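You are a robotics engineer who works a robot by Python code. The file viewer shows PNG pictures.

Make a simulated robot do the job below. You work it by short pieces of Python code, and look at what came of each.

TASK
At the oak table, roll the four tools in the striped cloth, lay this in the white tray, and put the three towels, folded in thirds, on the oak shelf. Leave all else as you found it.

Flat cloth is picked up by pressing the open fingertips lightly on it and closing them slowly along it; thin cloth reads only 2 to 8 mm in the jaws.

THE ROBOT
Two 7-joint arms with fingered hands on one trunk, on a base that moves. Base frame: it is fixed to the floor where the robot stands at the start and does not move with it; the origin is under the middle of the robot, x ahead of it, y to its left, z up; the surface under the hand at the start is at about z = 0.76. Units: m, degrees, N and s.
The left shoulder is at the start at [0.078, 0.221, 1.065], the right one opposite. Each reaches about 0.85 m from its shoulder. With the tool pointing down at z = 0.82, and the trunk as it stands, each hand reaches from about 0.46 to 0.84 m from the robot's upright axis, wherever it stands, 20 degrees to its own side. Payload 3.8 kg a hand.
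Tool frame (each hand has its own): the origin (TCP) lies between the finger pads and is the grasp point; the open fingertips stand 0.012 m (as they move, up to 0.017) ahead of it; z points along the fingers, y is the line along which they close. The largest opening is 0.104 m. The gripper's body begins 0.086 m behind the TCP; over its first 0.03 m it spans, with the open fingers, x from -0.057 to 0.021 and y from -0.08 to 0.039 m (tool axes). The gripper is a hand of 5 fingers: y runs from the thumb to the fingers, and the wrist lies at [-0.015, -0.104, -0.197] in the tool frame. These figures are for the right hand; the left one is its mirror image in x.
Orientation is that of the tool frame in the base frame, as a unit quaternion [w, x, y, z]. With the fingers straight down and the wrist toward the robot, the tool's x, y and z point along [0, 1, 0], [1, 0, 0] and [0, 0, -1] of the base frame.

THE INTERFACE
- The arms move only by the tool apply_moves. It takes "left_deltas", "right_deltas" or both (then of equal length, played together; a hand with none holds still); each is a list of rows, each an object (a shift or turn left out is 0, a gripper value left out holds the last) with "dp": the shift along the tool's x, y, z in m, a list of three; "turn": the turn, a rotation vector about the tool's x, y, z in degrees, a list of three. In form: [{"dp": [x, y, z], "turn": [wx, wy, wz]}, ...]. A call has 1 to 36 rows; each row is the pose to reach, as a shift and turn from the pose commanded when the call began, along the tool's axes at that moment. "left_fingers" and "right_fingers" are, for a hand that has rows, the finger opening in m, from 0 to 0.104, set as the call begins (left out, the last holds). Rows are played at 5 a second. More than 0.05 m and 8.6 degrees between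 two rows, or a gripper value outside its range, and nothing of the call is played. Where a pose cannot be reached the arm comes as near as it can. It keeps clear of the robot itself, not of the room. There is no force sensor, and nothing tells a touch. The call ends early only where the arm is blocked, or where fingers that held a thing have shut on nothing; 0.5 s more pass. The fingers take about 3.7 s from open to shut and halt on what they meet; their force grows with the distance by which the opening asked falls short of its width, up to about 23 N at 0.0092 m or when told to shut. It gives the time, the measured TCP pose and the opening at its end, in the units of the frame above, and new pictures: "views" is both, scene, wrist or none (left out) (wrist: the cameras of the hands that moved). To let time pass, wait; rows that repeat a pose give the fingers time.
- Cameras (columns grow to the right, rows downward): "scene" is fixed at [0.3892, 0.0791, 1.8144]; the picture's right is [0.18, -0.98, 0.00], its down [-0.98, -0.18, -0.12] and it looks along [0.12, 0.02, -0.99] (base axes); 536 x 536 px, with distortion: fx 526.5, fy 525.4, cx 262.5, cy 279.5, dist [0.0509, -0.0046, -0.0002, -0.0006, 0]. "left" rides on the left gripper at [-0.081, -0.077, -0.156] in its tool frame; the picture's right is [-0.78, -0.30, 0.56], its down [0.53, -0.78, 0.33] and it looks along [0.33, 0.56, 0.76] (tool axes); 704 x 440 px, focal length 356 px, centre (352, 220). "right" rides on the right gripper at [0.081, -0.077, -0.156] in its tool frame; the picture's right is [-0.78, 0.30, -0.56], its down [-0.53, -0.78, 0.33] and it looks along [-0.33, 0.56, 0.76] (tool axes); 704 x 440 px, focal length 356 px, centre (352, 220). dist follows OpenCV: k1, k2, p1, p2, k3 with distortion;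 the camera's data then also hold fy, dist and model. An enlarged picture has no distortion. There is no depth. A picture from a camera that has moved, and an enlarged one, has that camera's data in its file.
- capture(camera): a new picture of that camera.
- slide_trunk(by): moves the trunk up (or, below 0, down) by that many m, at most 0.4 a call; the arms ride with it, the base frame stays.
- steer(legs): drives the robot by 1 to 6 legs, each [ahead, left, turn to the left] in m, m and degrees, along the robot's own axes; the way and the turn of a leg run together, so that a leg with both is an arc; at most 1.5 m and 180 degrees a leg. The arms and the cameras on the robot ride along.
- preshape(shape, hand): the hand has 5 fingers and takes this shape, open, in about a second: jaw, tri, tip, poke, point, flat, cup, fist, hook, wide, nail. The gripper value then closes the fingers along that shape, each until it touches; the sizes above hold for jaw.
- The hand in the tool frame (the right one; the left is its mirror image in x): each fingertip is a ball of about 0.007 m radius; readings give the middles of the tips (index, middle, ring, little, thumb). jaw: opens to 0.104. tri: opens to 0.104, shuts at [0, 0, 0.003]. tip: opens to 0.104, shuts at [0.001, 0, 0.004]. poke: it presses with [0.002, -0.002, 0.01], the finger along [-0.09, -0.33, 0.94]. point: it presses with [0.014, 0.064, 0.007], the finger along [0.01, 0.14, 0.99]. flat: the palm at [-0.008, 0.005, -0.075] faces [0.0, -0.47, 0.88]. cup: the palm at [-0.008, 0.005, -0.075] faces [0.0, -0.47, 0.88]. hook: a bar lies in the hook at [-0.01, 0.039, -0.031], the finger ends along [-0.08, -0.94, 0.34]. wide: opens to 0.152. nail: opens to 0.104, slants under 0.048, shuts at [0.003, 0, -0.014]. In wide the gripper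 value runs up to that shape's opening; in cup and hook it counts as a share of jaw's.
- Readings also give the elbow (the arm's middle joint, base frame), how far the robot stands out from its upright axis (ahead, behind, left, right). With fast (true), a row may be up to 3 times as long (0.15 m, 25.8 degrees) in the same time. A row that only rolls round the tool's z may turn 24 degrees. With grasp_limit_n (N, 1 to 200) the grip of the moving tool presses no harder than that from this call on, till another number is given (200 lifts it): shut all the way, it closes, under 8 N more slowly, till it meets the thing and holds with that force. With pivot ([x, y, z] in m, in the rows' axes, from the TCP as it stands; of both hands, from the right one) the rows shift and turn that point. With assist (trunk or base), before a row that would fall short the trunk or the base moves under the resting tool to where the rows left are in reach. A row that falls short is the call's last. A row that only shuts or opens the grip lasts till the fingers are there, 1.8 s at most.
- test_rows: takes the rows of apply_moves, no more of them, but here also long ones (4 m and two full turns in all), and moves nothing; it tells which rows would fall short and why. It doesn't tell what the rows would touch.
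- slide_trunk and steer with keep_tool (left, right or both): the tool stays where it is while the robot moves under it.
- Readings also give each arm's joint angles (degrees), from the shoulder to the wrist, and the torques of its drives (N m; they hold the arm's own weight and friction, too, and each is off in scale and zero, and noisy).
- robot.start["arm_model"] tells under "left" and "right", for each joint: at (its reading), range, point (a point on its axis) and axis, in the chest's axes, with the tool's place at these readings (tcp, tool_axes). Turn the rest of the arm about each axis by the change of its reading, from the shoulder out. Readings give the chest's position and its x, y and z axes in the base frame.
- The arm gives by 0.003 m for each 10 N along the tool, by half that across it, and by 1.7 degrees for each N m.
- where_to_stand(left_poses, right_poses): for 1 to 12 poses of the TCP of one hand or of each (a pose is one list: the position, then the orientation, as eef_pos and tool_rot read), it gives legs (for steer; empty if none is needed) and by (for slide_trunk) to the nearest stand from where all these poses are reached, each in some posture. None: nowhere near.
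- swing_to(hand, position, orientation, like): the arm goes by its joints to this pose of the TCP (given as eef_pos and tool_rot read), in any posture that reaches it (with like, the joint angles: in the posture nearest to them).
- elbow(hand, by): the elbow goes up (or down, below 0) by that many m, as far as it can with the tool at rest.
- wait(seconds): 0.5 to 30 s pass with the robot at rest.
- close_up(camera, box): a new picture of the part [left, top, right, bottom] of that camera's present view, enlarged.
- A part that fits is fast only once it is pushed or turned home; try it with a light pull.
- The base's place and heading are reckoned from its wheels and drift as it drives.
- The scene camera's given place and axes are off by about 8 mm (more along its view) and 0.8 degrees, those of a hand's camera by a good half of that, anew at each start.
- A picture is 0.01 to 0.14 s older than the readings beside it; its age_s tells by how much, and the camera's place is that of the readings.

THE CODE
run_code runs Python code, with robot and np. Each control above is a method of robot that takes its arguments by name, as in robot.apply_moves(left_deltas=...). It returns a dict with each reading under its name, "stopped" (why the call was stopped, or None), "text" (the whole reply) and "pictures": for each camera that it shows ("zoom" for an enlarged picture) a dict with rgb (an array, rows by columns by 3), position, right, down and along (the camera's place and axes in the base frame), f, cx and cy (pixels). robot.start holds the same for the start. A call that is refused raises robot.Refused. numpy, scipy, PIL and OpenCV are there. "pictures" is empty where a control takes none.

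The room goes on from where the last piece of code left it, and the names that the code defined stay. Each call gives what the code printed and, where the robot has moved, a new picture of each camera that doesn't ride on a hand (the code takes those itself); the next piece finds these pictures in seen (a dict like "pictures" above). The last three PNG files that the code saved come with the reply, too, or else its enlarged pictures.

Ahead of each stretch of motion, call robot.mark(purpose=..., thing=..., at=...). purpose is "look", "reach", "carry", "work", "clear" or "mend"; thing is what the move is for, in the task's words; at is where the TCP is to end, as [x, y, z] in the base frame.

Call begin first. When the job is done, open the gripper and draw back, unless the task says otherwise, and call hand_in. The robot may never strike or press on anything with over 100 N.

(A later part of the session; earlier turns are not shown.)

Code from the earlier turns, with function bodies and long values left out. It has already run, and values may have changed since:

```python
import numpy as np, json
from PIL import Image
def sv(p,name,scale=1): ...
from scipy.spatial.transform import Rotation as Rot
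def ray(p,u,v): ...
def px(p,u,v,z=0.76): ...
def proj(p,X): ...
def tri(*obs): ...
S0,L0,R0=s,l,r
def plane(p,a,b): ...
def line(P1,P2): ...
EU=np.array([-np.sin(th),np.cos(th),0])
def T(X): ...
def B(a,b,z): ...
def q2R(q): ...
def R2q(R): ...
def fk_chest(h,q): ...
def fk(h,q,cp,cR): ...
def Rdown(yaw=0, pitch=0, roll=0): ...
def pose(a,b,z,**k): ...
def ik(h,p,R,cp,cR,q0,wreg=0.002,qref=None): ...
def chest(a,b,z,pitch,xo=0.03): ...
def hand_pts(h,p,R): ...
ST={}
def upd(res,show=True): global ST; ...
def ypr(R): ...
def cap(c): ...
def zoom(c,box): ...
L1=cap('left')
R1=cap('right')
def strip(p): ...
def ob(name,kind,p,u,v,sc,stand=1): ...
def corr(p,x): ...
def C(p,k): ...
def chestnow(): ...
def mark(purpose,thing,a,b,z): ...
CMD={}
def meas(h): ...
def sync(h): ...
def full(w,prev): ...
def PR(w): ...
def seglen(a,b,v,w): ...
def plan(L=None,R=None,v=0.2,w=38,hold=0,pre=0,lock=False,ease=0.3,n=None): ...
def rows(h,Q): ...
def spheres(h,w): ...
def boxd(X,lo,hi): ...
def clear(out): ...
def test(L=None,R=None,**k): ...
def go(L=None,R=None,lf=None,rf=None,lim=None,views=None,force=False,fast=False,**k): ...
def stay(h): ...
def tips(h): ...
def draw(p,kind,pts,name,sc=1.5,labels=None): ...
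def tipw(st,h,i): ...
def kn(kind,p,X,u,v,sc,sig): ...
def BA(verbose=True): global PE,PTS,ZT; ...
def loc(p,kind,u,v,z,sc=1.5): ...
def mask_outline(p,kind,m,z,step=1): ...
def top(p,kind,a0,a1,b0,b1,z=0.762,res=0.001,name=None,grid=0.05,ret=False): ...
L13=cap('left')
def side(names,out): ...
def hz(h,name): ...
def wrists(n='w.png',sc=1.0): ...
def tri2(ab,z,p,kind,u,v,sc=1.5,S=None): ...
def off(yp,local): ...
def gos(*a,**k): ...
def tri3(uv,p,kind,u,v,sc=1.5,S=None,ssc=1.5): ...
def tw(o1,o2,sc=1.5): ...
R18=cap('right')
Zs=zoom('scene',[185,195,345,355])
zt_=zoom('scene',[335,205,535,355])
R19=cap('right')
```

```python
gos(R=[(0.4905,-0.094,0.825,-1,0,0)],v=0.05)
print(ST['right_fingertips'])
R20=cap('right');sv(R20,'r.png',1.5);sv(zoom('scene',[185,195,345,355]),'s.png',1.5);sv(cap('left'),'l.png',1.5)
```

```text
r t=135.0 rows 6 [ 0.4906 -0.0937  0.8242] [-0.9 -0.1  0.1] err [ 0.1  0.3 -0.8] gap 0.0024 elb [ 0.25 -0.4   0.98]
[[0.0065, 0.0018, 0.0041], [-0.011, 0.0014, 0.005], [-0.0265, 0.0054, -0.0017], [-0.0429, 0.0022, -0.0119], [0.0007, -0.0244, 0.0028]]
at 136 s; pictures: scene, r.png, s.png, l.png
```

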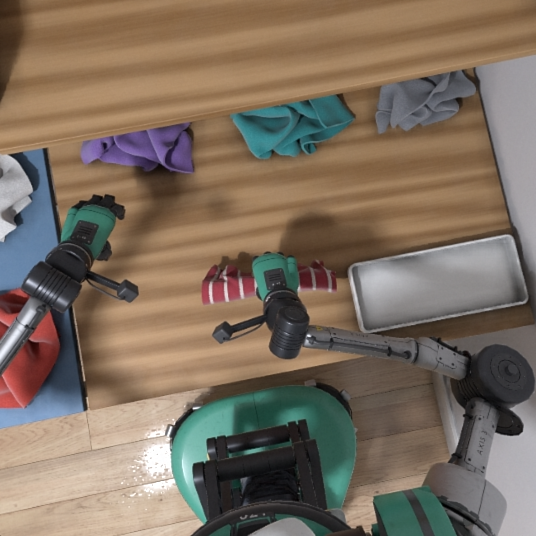

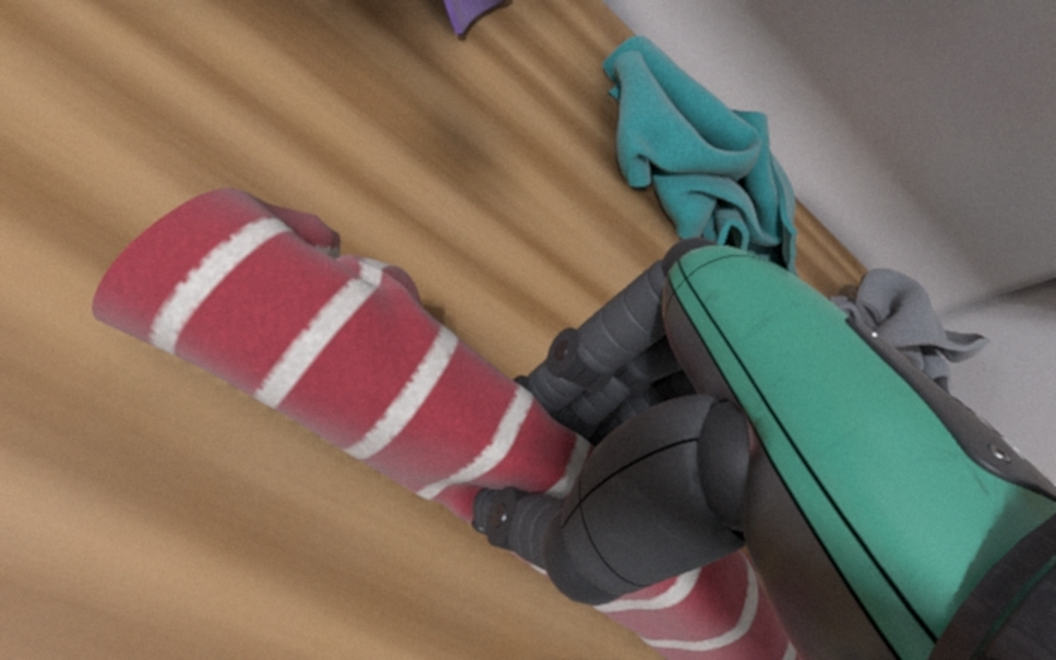

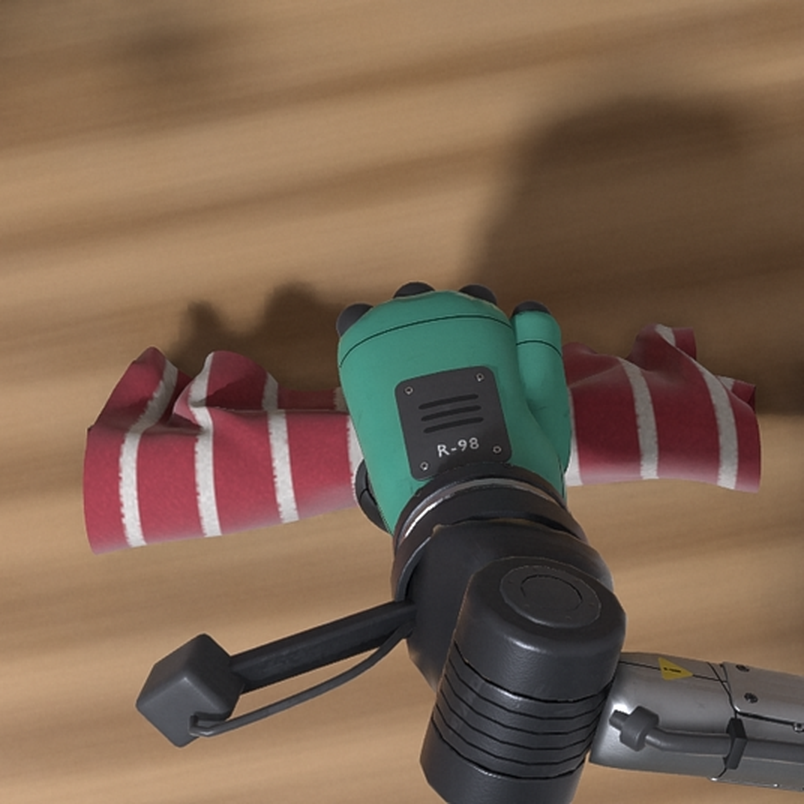

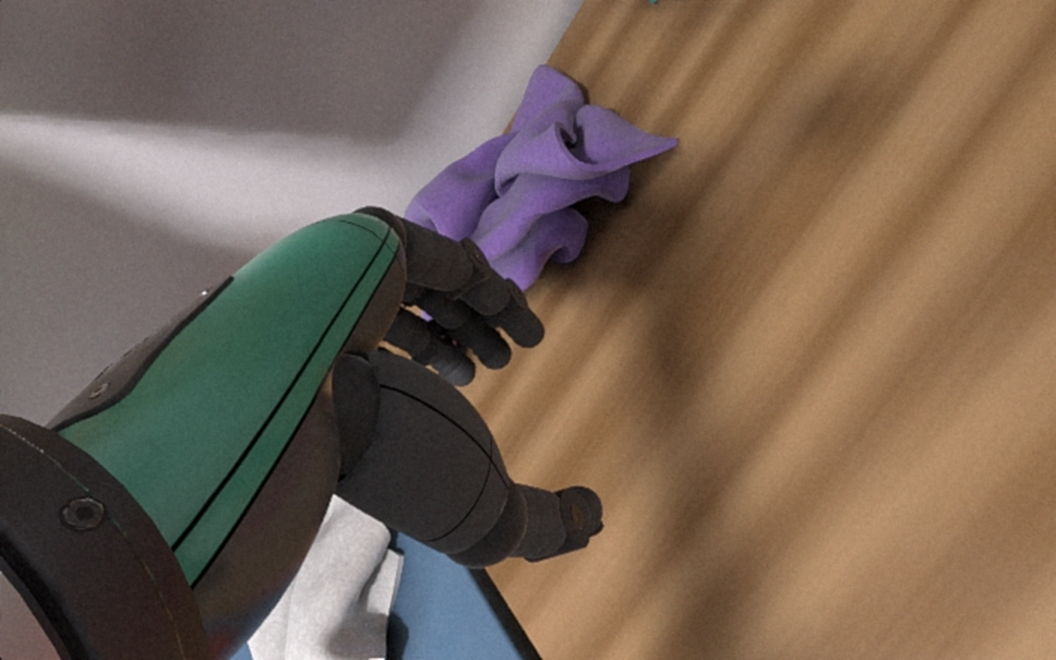

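```python
print(CMD)
R20=cap('right');Zs=zoom('scene',[185,195,345,355])
print('near-left',tri3((92,553),R20,'right',95,316))
print('stripe1 near',tri3((137,546),R20,'right',165,349))
print('stripe2 near',tri3((211,535),R20,'right',267,402))
print('stripe3 near',tri3((289,521),R20,'right',355,454))
print('top stripe1',tri3((131,432),R20,'right',278,224))
print('top stripe3',tri3((278,410),R20,'right',449,333))
print('tail tip',tri3((153,348),R20,'right',338,243))
top(Zs,'scene',0.42,0.62,-0.27,0.08,z=0.825,res=0.0003,name='s.png',grid=0.02)
W=[(0.47,-0.2,0.85,-1,-12,0),(0.40,-0.38,0.845,-1,-30,0),(0.385,-0.417,0.81,-1,-38,0),(0.412,-0.417,0.792,-1,-38,0)]
t=test(R=W,v=0.1)
c=chestnow()
for w_ in W:
    q,e,m,P=ik('right',*PR(w_),*c,ST['right_joint angles']);print(round(e,4),round(m),q.round(0),T(P[3]).round(2),T(P[5]).round(2))
```

```text
{'left': array([  0.63,   0.17,   0.88, -25.  ,   5.  ,   5.  ]), 'right': array([ 0.4905, -0.094 ,  0.825 , -1.    ,  0.    ,  0.    ])}
near-left (array([0.4702, 0.039 , 0.7986]), [0.001, 0.001])
stripe1 near (array([0.4686, 0.0197, 0.8058]), [0.002, 0.002])
stripe2 near (array([ 0.4639, -0.0106,  0.825 ]), [0.0025, 0.0025])
stripe3 near (array([ 0.4623, -0.0395,  0.825 ]), [0.0021, 0.0021])
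top stripe1 (array([0.5087, 0.0123, 0.8319]), [0.0008, 0.0008])
top stripe3 (array([ 0.503 , -0.0449,  0.8421]), [0.0022, 0.0022])
tail tip (array([ 0.5451, -0.0012,  0.7855]), [0.003, 0.003])
21 rows {'shelf': 0.209, 'wall': 0.127, 'hands': 0.117}
every row is in reach
right fingertips at the last pose, as now bent (base frame): [[0.532, -0.233, 0.786], [0.537, -0.25, 0.785], [0.549, -0.263, 0.789], [0.559, -0.277, 0.798], [0.515, -0.246, 0.803]]
0.0 21 [ 64.  61. -58. 123.  55. -84.  56.] [ 0.2  -0.47  1.03] [ 0.41 -0.21  1.06]
0.0 30 [ 43.  86. -38. 114.  81. -80.  27.] [ 0.1  -0.51  1.09] [ 0.41 -0.4   1.07]
0.0 32 [ 43.  83. -42. 104.  82. -83.  20.] [ 0.11 -0.51  1.08] [ 0.42 -0.43  1.03]
0.0 30 [ 50.  76. -48.  97.  79. -85.  18.] [ 0.13 -0.5   1.05] [ 0.45 -0.43  1.01]
at 140 s; pictures: scene, s.png
```

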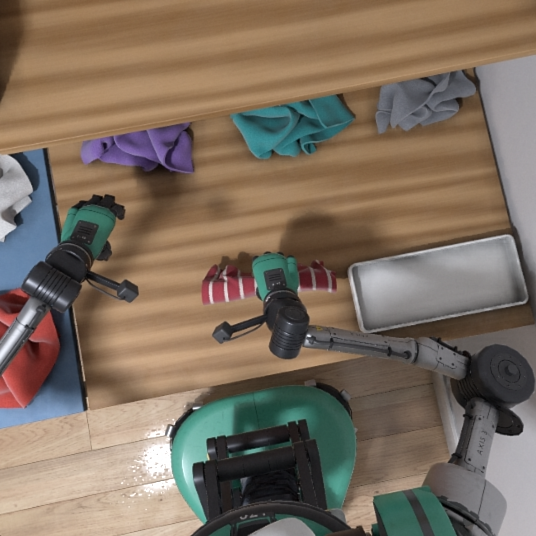

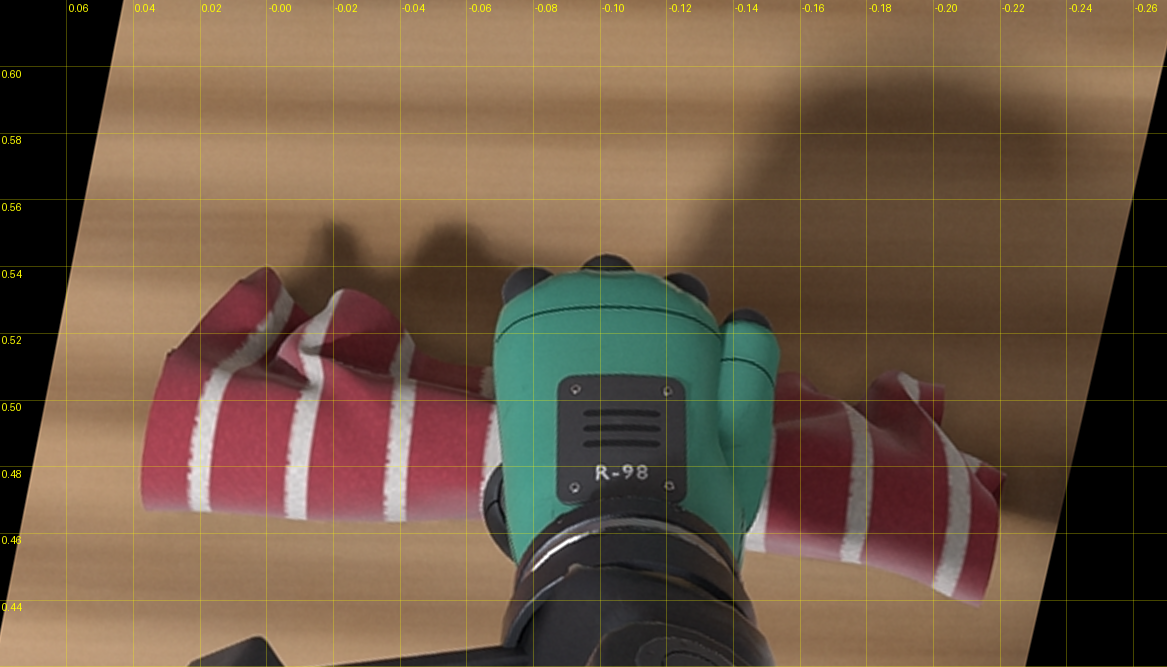

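```python
def rollor(p,yaw=5):
    Rw=Rot.from_rotvec(EU*np.radians(-p)).as_matrix()@Rdown(yaw,0,0);return tuple(ypr(Rw))
print(rollor(-40))
W=[(0.475,-0.17,0.852)+rollor(-8,1),(0.41,-0.33,0.858)+rollor(-28,4),(0.37,-0.418,0.84)+rollor(-42)]
t=test(R=W,v=0.12)
if 'every row' in t['text']:
    mark('carry','rolled cloth (into the white tray)',0.412,-0.418,0.788)
    gos(R=W,v=0.12)
    print(ST['right_fingertips'])
    sv(cap('right'),'r.png',1.5);Zs=zoom('scene',[325,195,535,365]);top(Zs,'scene',0.28,0.55,-0.62,-0.22,z=0.82,res=0.0004,name='s.png',grid=0.02)
```

```text
(np.float64(3.8342409584000636), np.float64(-39.89247336237794), np.float64(3.2115417642271806))
17 rows {'shelf': 0.213, 'wall': 0.118, 'hands': 0.118}
every row is in reach
right fingertips at the last pose, as now bent (base frame): [[0.492, -0.25, 0.834], [0.499, -0.266, 0.833], [0.512, -0.278, 0.835], [0.523, -0.291, 0.843], [0.478, -0.264, 0.852]]
  r t=147.1 rows 17 [ 0.3699 -0.4182  0.8381] [  3.8 -42.    3.4] err [-0.1 -0.2 -1.9] gap 0.0024 elb [ 0.11 -0.51  1.09]
[[0.0065, 0.0018, 0.0041], [-0.0102, 0.0016, 0.0041], [-0.0265, 0.0054, -0.0017], [-0.0429, 0.0022, -0.0119], [0.0021, -0.0238, 0.0035]]
at 147 s; pictures: scene, r.png, s.png
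```

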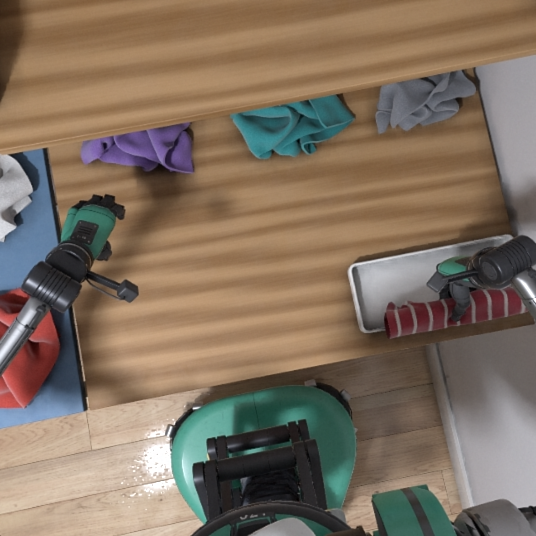

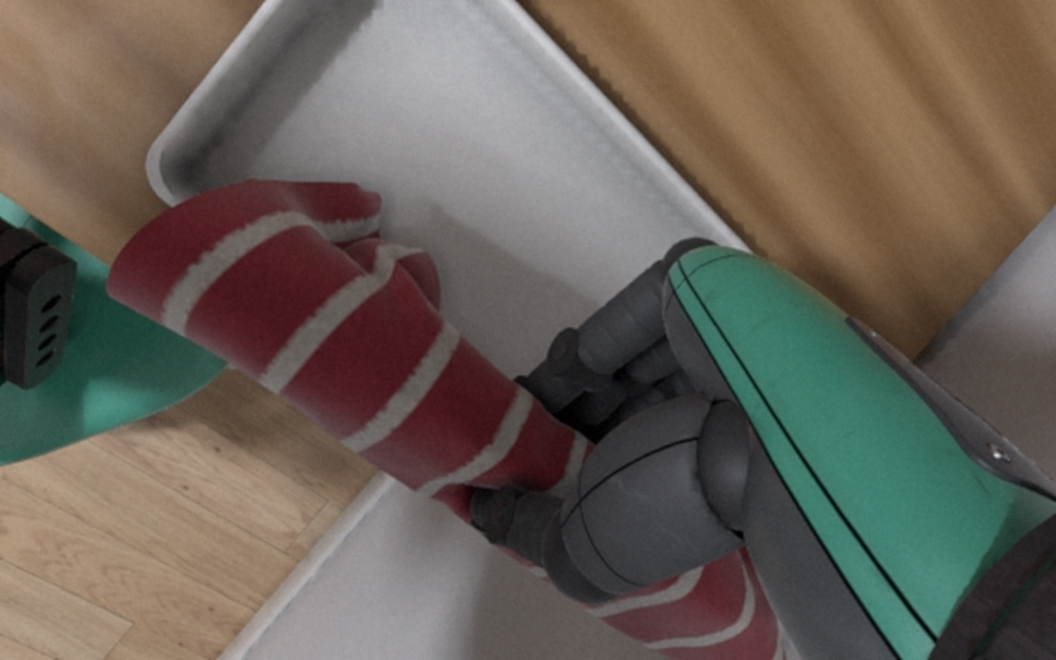

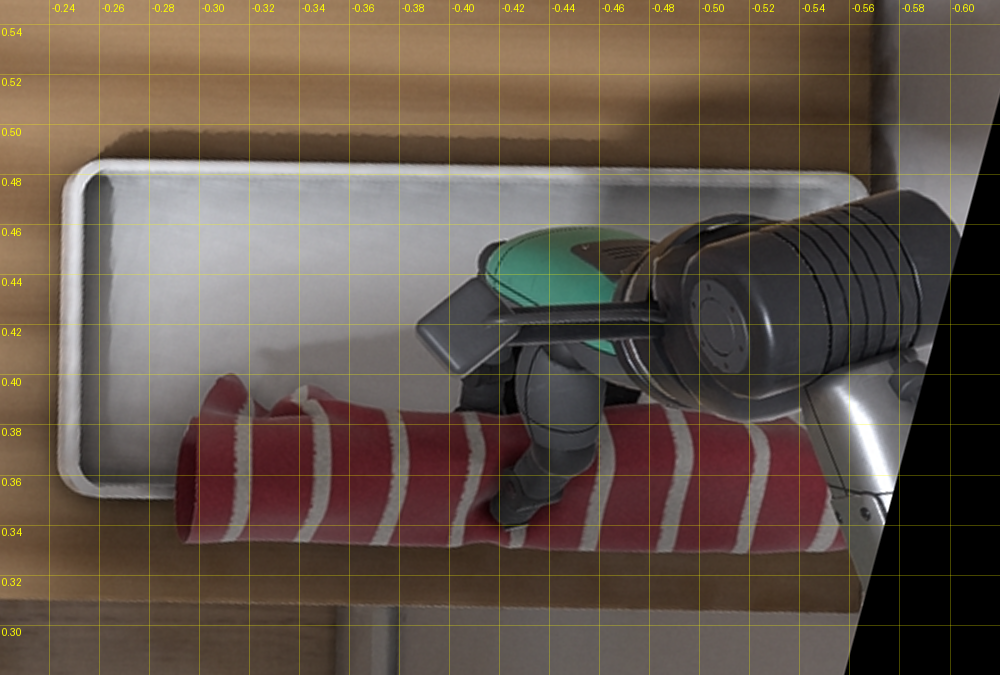

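```python
W=[(0.377,-0.415,0.823)+rollor(-42),(0.396,-0.414,0.805)+rollor(-38),(0.417,-0.414,0.790)+rollor(-28)]
gos(R=W,v=0.05)
print(ST['right_fingertips'],tips('right'))
sv(cap('right'),'r.png',1.5);Zs=zoom('scene',[325,195,535,365]);top(Zs,'scene',0.28,0.55,-0.62,-0.22,z=0.785,res=0.0004,name='s.png',grid=0.02)
```

```text
r t=149.5 rows 9 [ 0.4177 -0.4139  0.7905] [  4.4 -28.1   2.5] err [0.7 0.1 0.5] gap 0.002 elb [ 0.11 -0.51  1.08]
[[0.0065, 0.0018, 0.0041], [-0.0102, 0.0016, 0.0041], [-0.0265, 0.0054, -0.0017], [-0.0424, 0.0022, -0.0119], [0.0021, -0.0238, 0.0035]] [[ 0.4169 -0.4072  0.7863]
 [ 0.418  -0.4239  0.7857]
 [ 0.4253 -0.4398  0.7883]
 [ 0.4285 -0.4559  0.7981]
 [ 0.395  -0.4138  0.7987]]
at 150 s; pictures: scene, r.png, s.png
```

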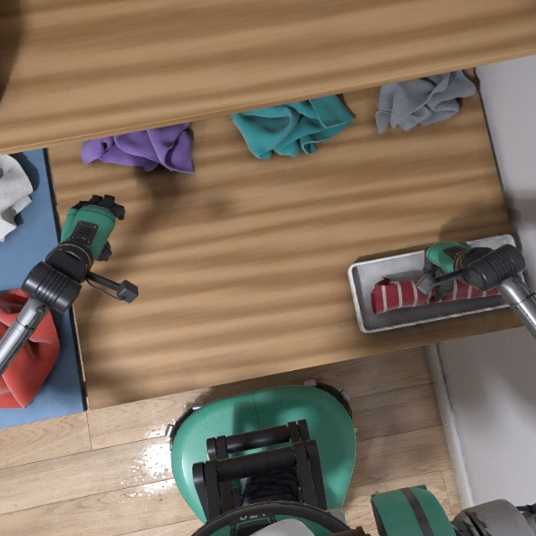

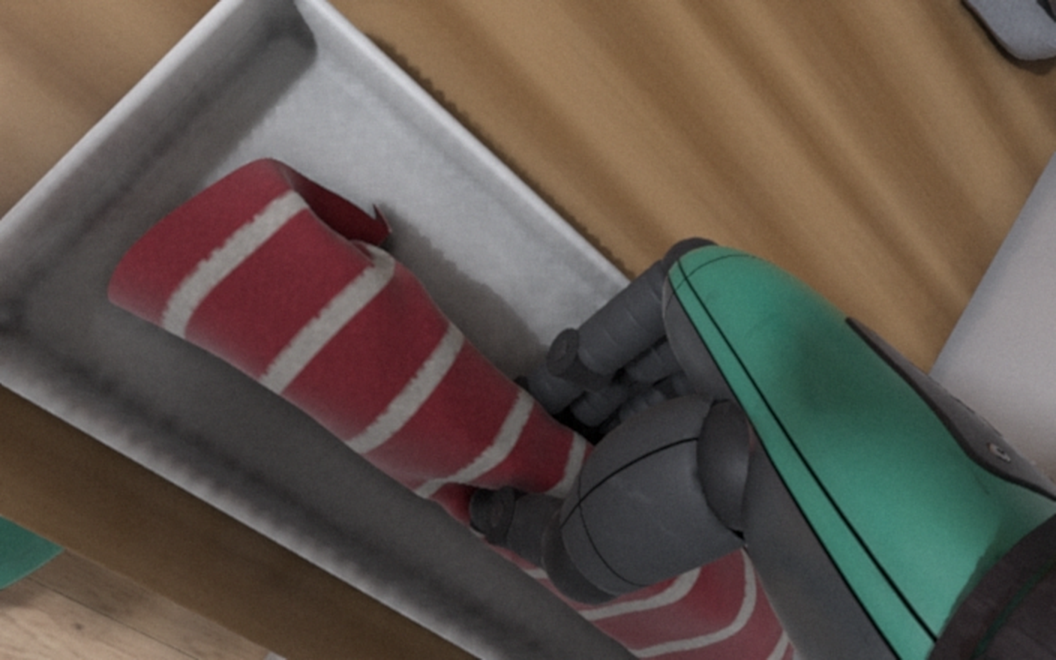

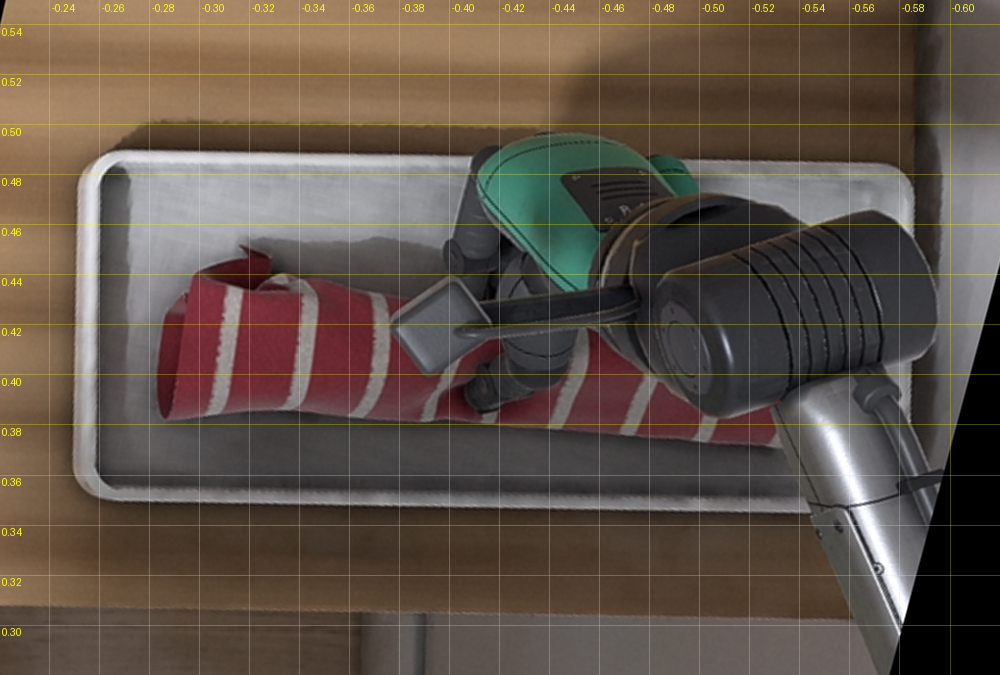

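```python
gos(R=[(0.418,-0.414,0.785)+rollor(-24)],v=0.03)
mark('clear','rolled cloth',0.41,-0.40,0.85)
gos(R=[(0.409,-0.414,0.785)+rollor(-14)],rf=0.066,n=6,hold=5)
print(tips('right'))
gos(R=[(0.411,-0.412,0.82)+rollor(-12),(0.46,-0.33,0.875,10,-3,0),(0.52,-0.22,0.89,20,5,0)],v=0.14)
sv(cap('right'),'r.png',1.5);Zs=zoom('scene',[335,205,535,355]);top(Zs,'scene',0.28,0.55,-0.62,-0.22,z=0.78,res=0.00035,name='s.png',grid=0.02)
```

```text
r t=150.6 rows 3 [ 0.4204 -0.4135  0.789 ] [  4.6 -23.7   1.9] err [2.4 0.5 4. ] gap 0.0024 elb [ 0.1  -0.51  1.09]
  r t=152.9 rows 11 [ 0.4109 -0.4136  0.7849] [  5.1 -13.4   1. ] err [ 1.9  0.4 -0.1] gap 0.066 elb [ 0.06 -0.51  1.13]
[[ 0.4479 -0.4033  0.7717]
 [ 0.4492 -0.4204  0.7721]
 [ 0.4537 -0.438   0.7748]
 [ 0.4574 -0.4514  0.7861]
 [ 0.3703 -0.4176  0.7919]]
  r t=155.8 rows 12 [ 0.5198 -0.2205  0.8892] [20.   5.1  0.1] err [-0.2 -0.5 -0.8] gap 0.0664 elb [ 0.16 -0.49  1.05]
at 156 s; pictures: scene, r.png, s.png
```

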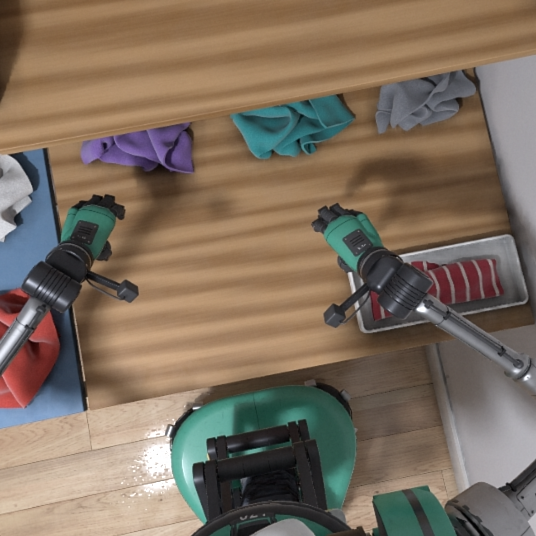

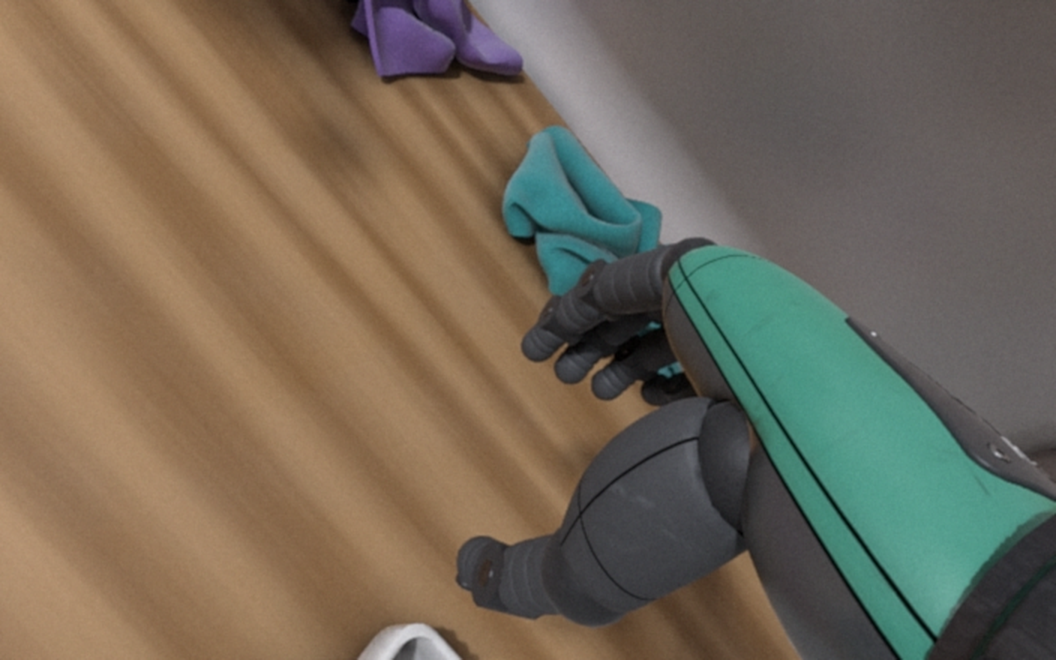

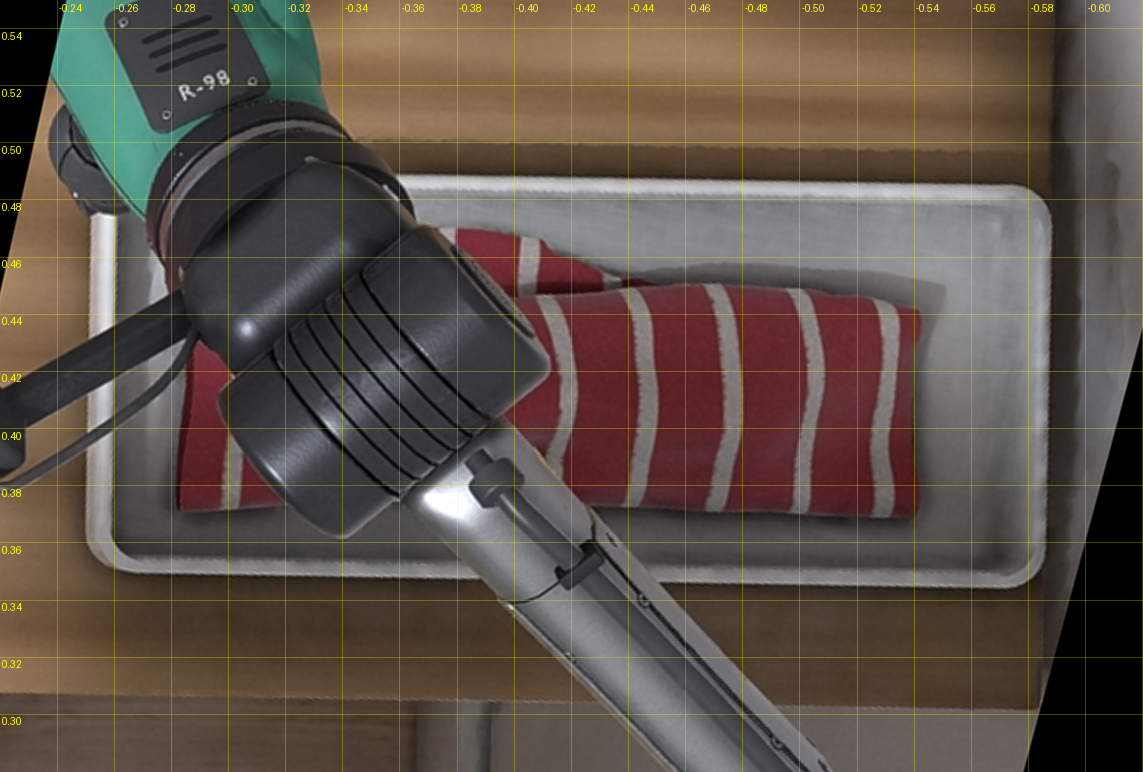

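```python
ZP_L=zoom('left',[250,20,490,220]);sv(ZP_L,'z1.png',1.6)
ZP_S=zoom('scene',[75,95,205,195]);sv(ZP_S,'z2.png',2)
a=R1;im=Image.fromarray(a['rgb']).crop((110,25,320,205)).resize((1050,900),Image.LANCZOS);im.save('z3.png')
```

```text
at 156 s; pictures: z1.png, z2.png, z3.png
```

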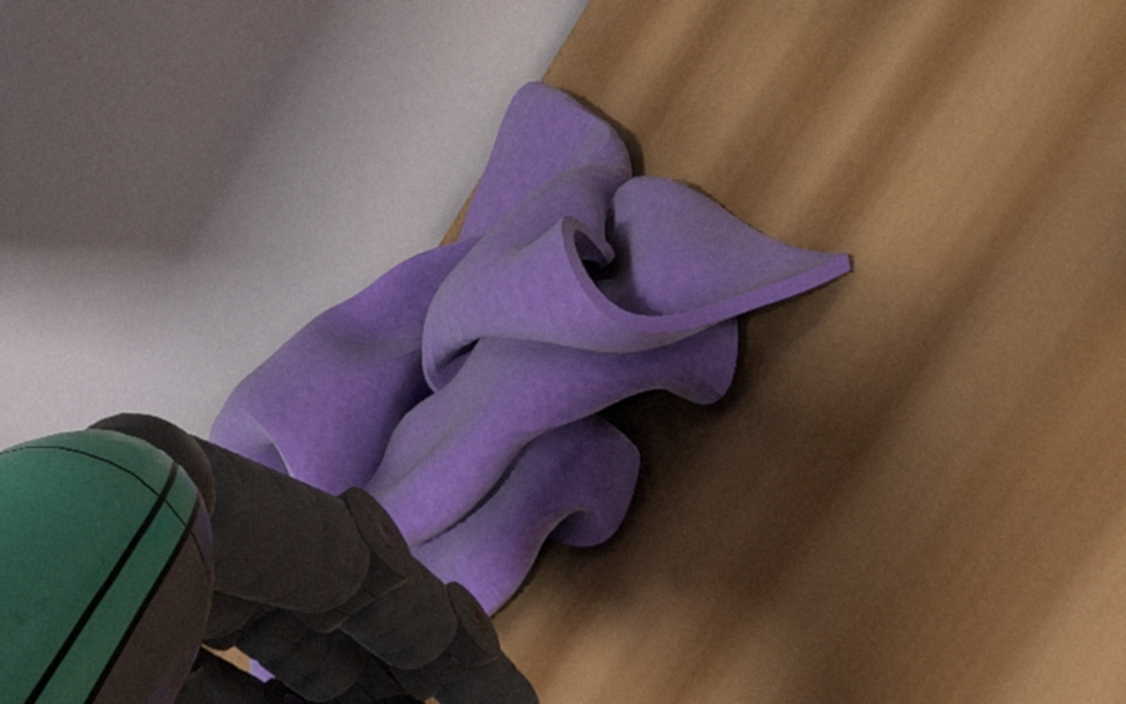

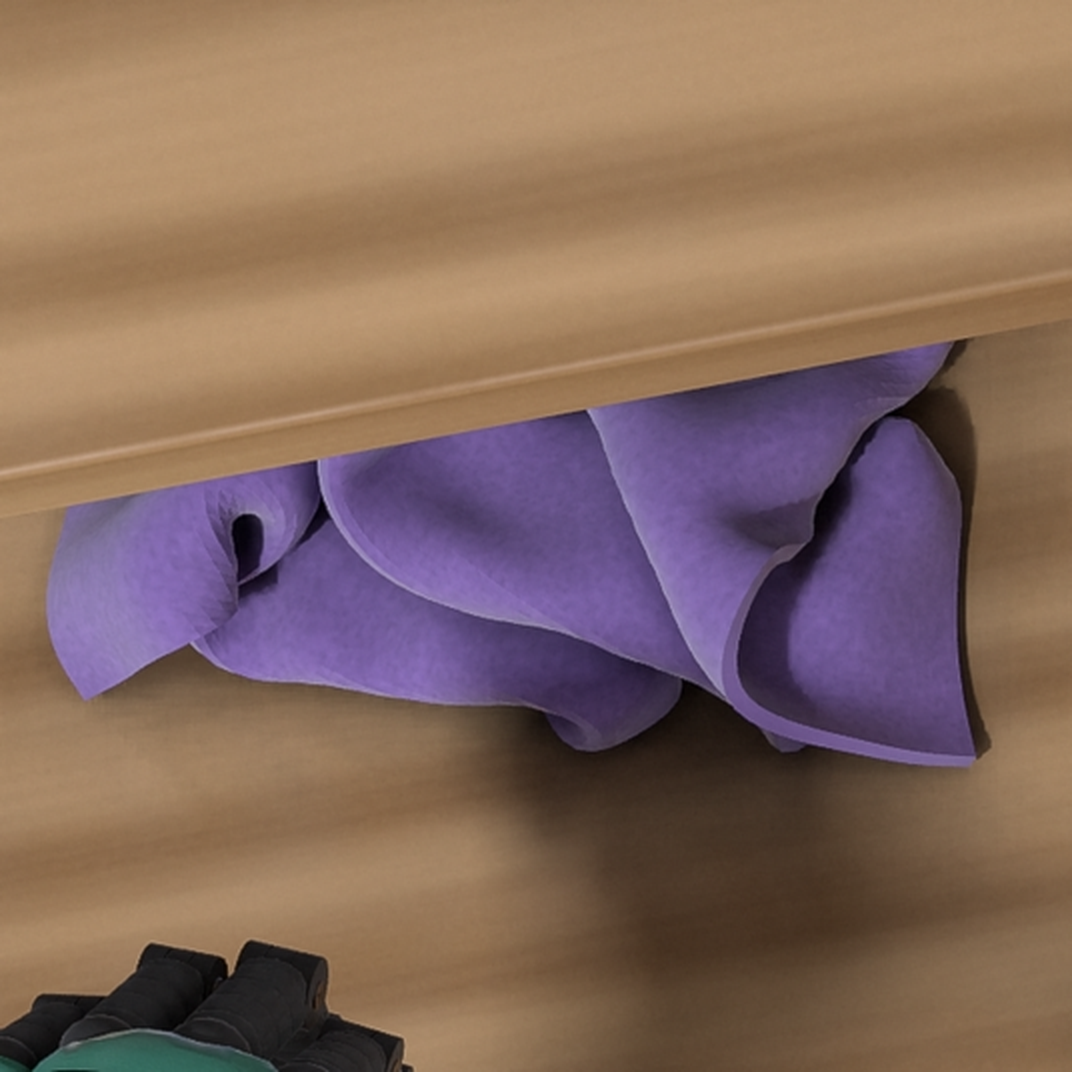

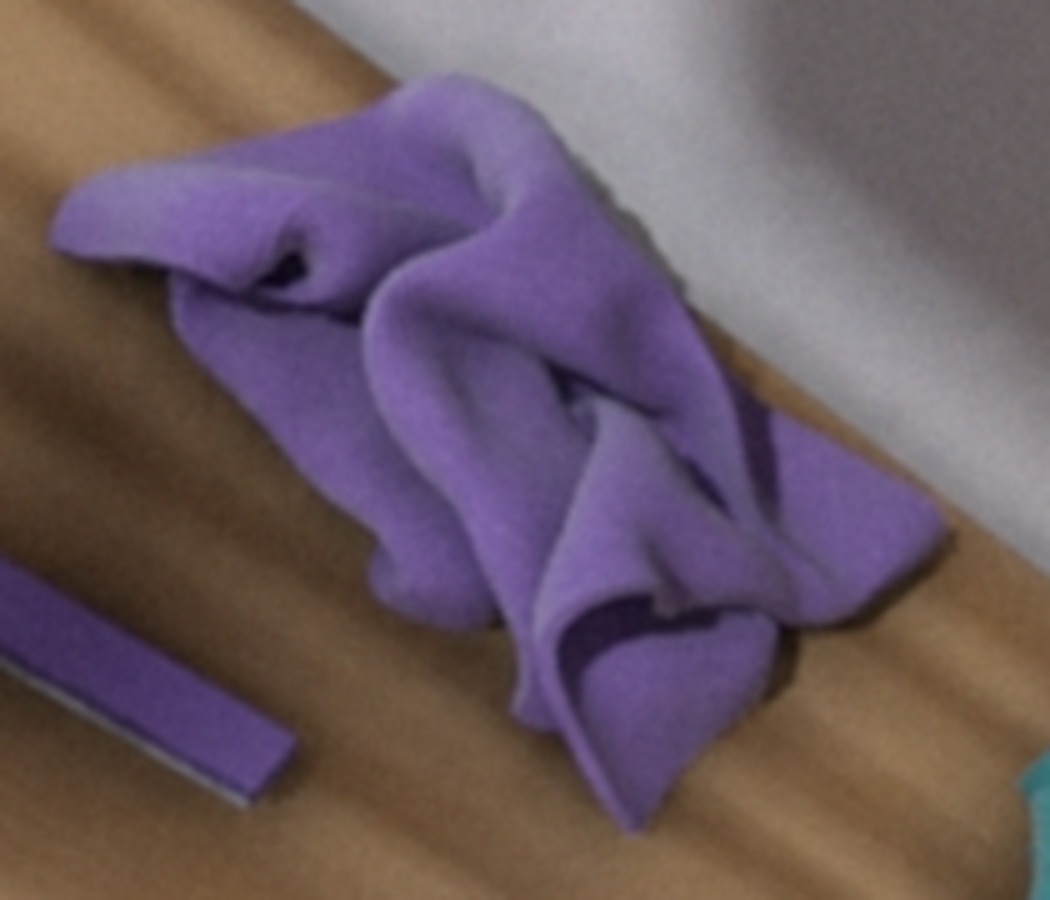

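```python
ZT_S=zoom('scene',[225,75,365,175]);sv(ZT_S,'z1.png',2)
ZG_S=zoom('scene',[368,55,488,145]);sv(ZG_S,'z2.png',2)
im=Image.fromarray(R0['rgb']).crop((120,0,460,200)).resize((1190,700),Image.LANCZOS);im.save('z3.png')
```

```text
at 156 s; pictures: z1.png, z2.png, z3.png
```

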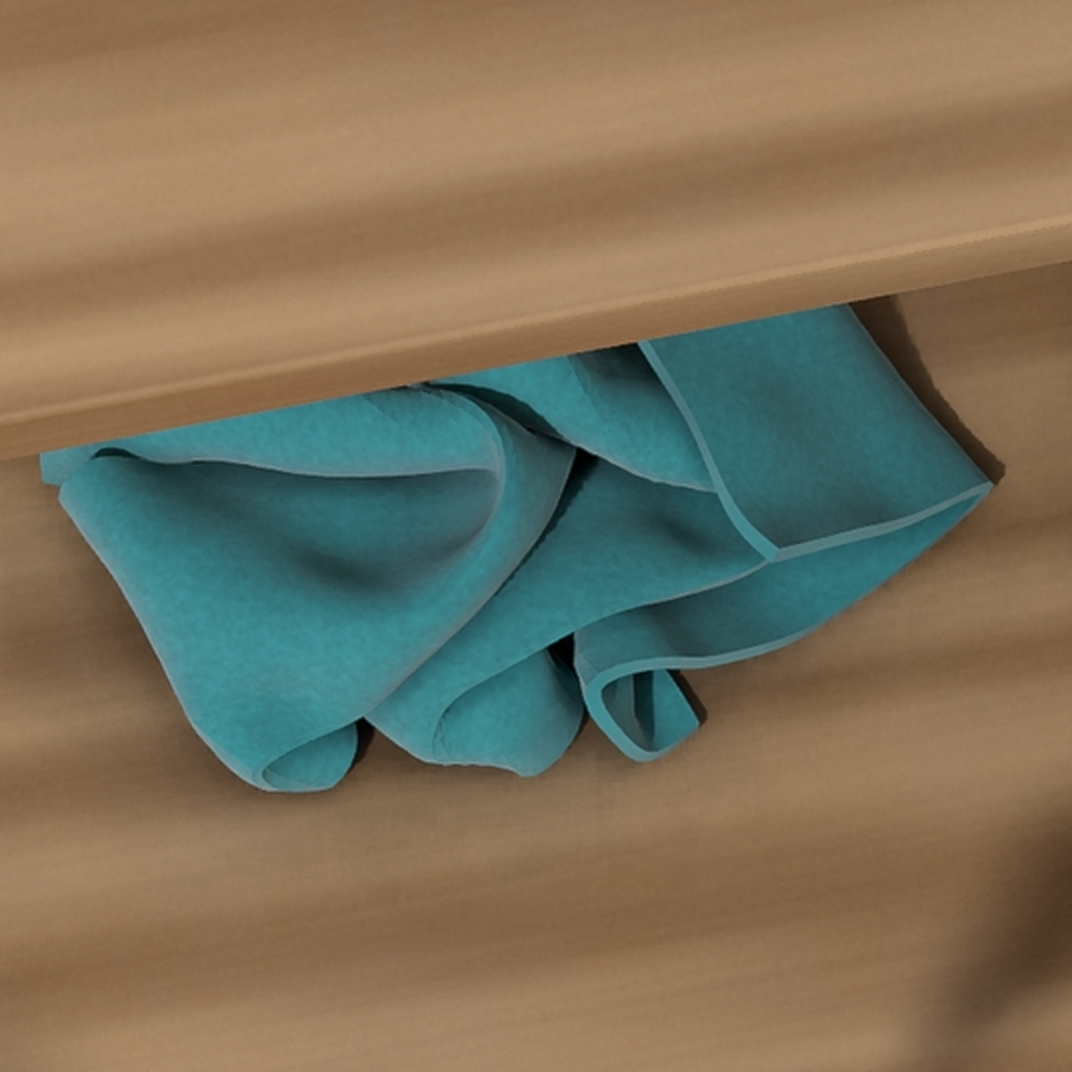

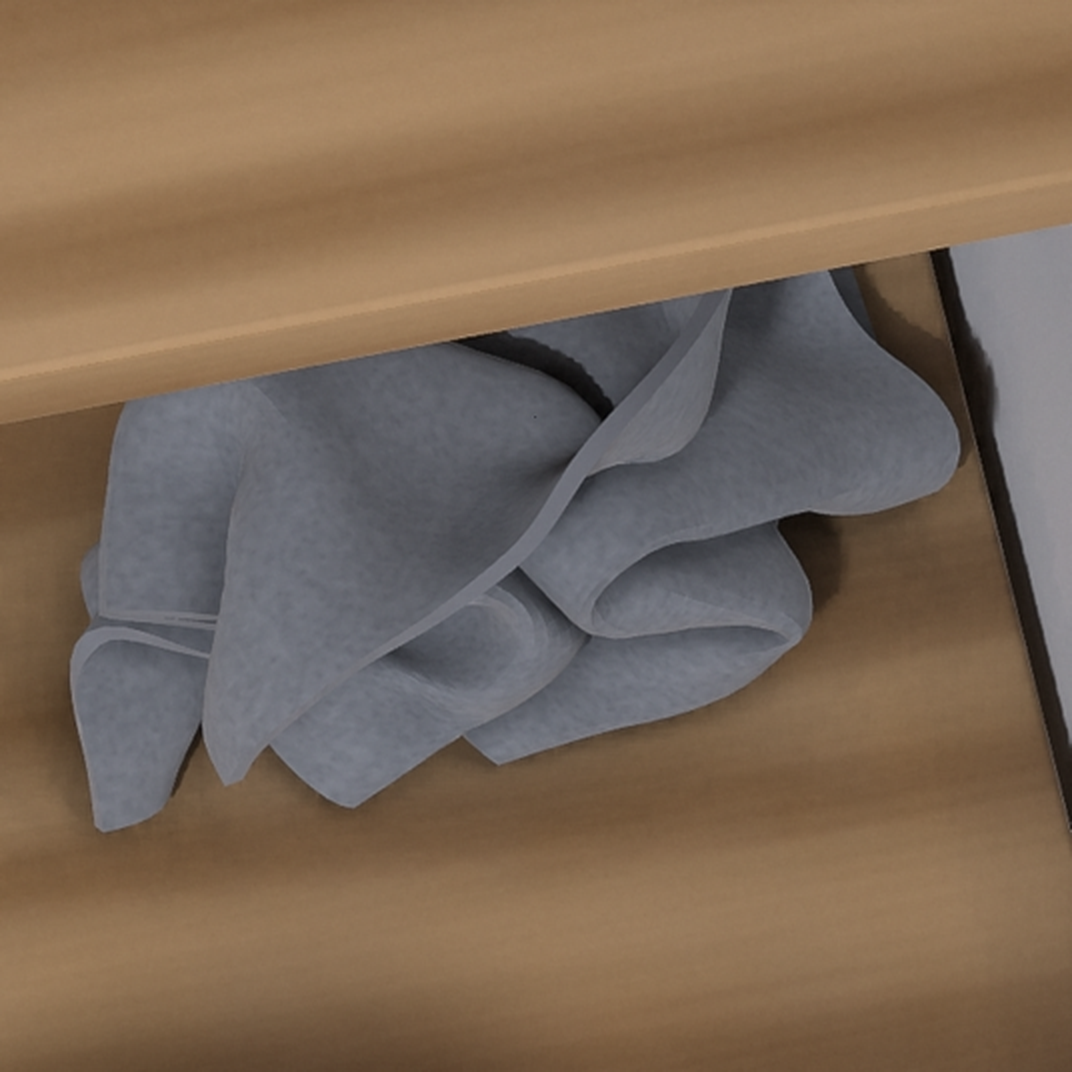

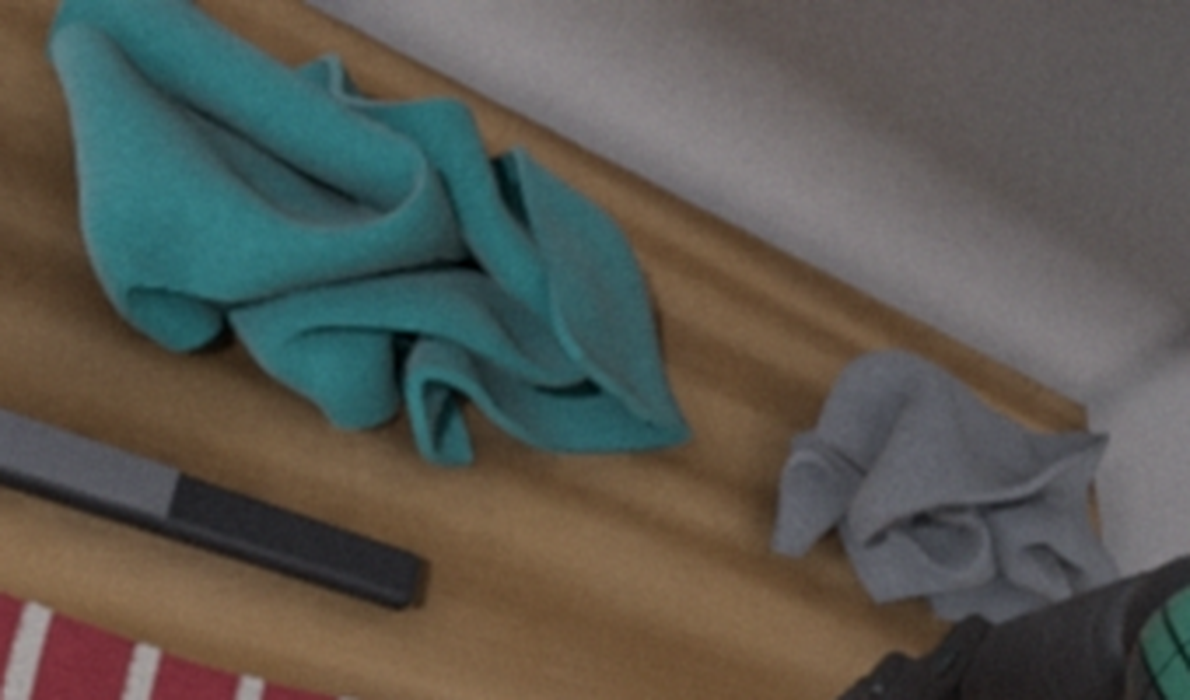

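```python
def U(u,sc): return u/sc+(0.5/sc-0.5)
def curve(p1,k1,pts1,sc1,p2,k2,pts2,sc2,show=True):
    q1,q2=C(p1,k1),C(p2,k2);P2=np.array(pts2,float)
    d=np.r_[0,np.cumsum(np.linalg.norm(np.diff(P2,axis=0),axis=1))];s_=np.linspace(0,d[-1],300)
    D=np.c_[np.interp(s_,d,P2[:,0]),np.interp(s_,d,P2[:,1])];out=[]
    for u,v in pts1:
        best=min(((tri((q1,U(u,sc1),U(v,sc1)),(q2,U(x,sc2),U(y,sc2))),(x,y)) for x,y in D),key=lambda t:t[0][1][0])
        out.append(T(best[0][0]))
        if show:print((u,v),T(best[0][0]).round(4),best[0][1][0],np.round(best[1]))
    return np.array(out)
def t2(p1,k1,uv1,sc1,p2,k2,uv2,sc2):
    X,e=tri((C(p1,k1),U(uv1[0],sc1),U(uv1[1],sc1)),(C(p2,k2),U(uv2[0],sc2),U(uv2[1],sc2)));return T(X).round(4),e[0]
print('tip',t2(ZP_S,'scene',(975,762),2,ZP_L,'left',(851,263),1.6))
curve(ZP_S,'scene',[(900,755),(830,740),(770,722),(735,695),(730,650),(750,595)],2,ZP_L,'left',[(851,263),(800,281),(750,302),(700,318),(650,325),(610,312),(580,275),(567,235),(580,222)],1.6)
curve(ZP_S,'scene',[(965,690),(958,600),(958,500)],2,ZP_L,'left',[(851,256),(800,250),(760,232),(720,203),(680,182),(640,177)],1.6)
print('left tip',t2(ZP_S,'scene',(88,698),2,L1,'left',(688,150),1.5),t2(ZP_S,'scene',(88,698),2,L13,'left',(143,333),1.5))
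print('teal corner',t2(ZT_S,'scene',(772,556),2,R0,'right',(120+583/3.5,365/3.5),1))
print('grey near tip',t2(ZG_S,'scene',(232,785),2,R0,'right',(120+852/3.5,545/3.5),1))
```

```text
tip (array([0.7453, 0.0113, 0.7701]), 0.0031)
(900, 755) [0.744  0.0256 0.784 ] 0.0 [811. 277.]
(830, 740) [0.7475 0.0405 0.7946] 0.0 [748. 303.]
(770, 722) [0.7513 0.0527 0.8049] 0.0 [690. 319.]
(735, 695) [0.7577 0.0589 0.81  ] 0.0 [650. 325.]
(730, 650) [0.7696 0.0583 0.808 ] 0.0 [627. 317.]
(750, 595) [0.7882 0.0529 0.792 ] 0.0 [629. 318.]
(965, 690) [0.7643 0.0084 0.7625] 0.0 [830. 253.]
(958, 600) [0.7891 0.0059 0.7582] 0.0 [779. 241.]
(958, 500) [0.8138 0.0008 0.7604] 0.0 [729. 209.]
left tip (array([0.8066, 0.223 , 0.7697]), 0.0019) (array([0.8076, 0.218 , 0.7721]), 0.0042)
teal corner (array([ 0.7651, -0.2689,  0.809 ]), 0.0003)
grey near tip (array([ 0.7429, -0.4034,  0.7912]), 0.0025)
at 156 s; pictures: none, as the robot has not moved
```

```python
def ori(z,y):
    z=np.array(z,float);z/=np.linalg.norm(z);y=np.array(y,float);y-=z*(y@z);y/=np.linalg.norm(y);x=np.cross(y,z)
    M=np.array([B(*x),B(*y),B(*z)]).T;return tuple(ypr(M))
def ax(o): return np.array([T(v) for v in Rdown(*o).T])
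def back(w,d): return tuple(np.array(w[:3])-d*ax(w[3:])[2])+tuple(w[3:])
def rot(o,axis,deg): return tuple(ypr(Rot.from_rotvec(B(*axis)*np.radians(deg)).as_matrix()@Rdown(*o)))
oA=rot((0,42,0),(1,0,0),20);print(oA,ax(oA))
gA=(0.760,0.024,0.787)+oA
pre=(0.715,0.018,0.80)+oA
print('thumb',np.array(gA[:3])+off(oA,[0,-0.0245,0.003]),'index',np.array(gA[:3])+off(oA,[0.006,0.024,0.004]),'ring',np.array(gA[:3])+off(oA,[-0.028,0.025,0.0]),'wrist',np.array(gA[:3])+off(oA,[-0.015,-0.104,-0.197]),'cam',np.array(gA[:3])+off(oA,[0.081,-0.077,-0.156]))
WR=[(0.62,-0.09,0.86,15,25,8),pre];WL=[(0.58,0.23,0.92,-45,15,5),(0.56,0.27,0.95,-60,25,5)]
t=test(R=WR+[gA],L=WL+[WL[-1]],v=0.18,lock=True)
```

```text
(np.float64(9.54166404439055e-15), np.float64(41.99999999999999), np.float64(20.000000000000004)) [[-0.      0.9397  0.342 ]
 [ 0.7431 -0.2289  0.6288]
 [ 0.6691  0.2542 -0.6983]]
thumb [0.7438 0.0304 0.7695] index [0.7805 0.0252 0.8013] ring [ 0.7786 -0.008   0.7931] wrist [ 0.5509 -0.0164  0.854 ] cam [0.5984 0.0781 0.8752]
12 rows {'shelf': 0.083, 'wall': 0.108, 'hands': 0.132}
every row is in reach
left fingertips at the last pose, as now bent (base frame): [[0.447, 0.429, 0.96], [0.457, 0.442, 0.962], [0.466, 0.455, 0.966], [0.473, 0.467, 0.98], [0.402, 0.476, 0.932]]
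right fingertips at the last pose, as now bent (base frame): [[0.731, 0.307, 0.811], [0.737, 0.292, 0.806], [0.742, 0.275, 0.803], [0.741, 0.257, 0.807], [0.67, 0.296, 0.759]]
at 156 s; pictures: scene
```

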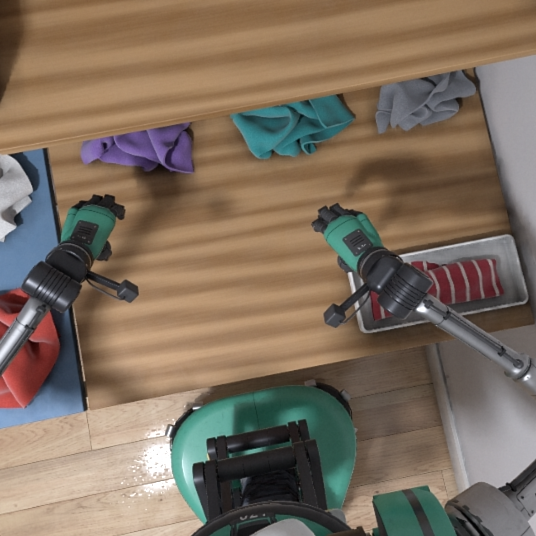

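```python
mark('reach','purple towel (corner)',*gA[:3])
gos(R=WR,L=WL,rf=0.036,lf=0.04,v=0.18,lock=True)
RA=cap('right');draw(RA,'right',[B(0.7453,0.0113,0.768),B(0.744,0.0256,0.784),B(0.7475,0.0405,0.7946),B(0.7513,0.0527,0.8049)],'r.png')
Zs=zoom('scene',[335,205,535,355]);top(Zs,'scene',0.28,0.55,-0.62,-0.22,z=0.78,res=0.00035,name='s.png',grid=0.02)
```

```text
l t=158.6 rows 11 [0.5612 0.2706 0.9498] [-60.2  24.6   4.9] err [ 1.2  0.6 -0.2] gap 0.0408 elb [0.15 0.5  1.08]
  r t=158.6 rows 11 [0.715  0.0185 0.7998] [ 0.2 42.1 20.4] err [-0.   0.5 -0.2] gap 0.0368 elb [ 0.24 -0.22  0.88]
at 159 s; pictures: scene, r.png, s.png
```

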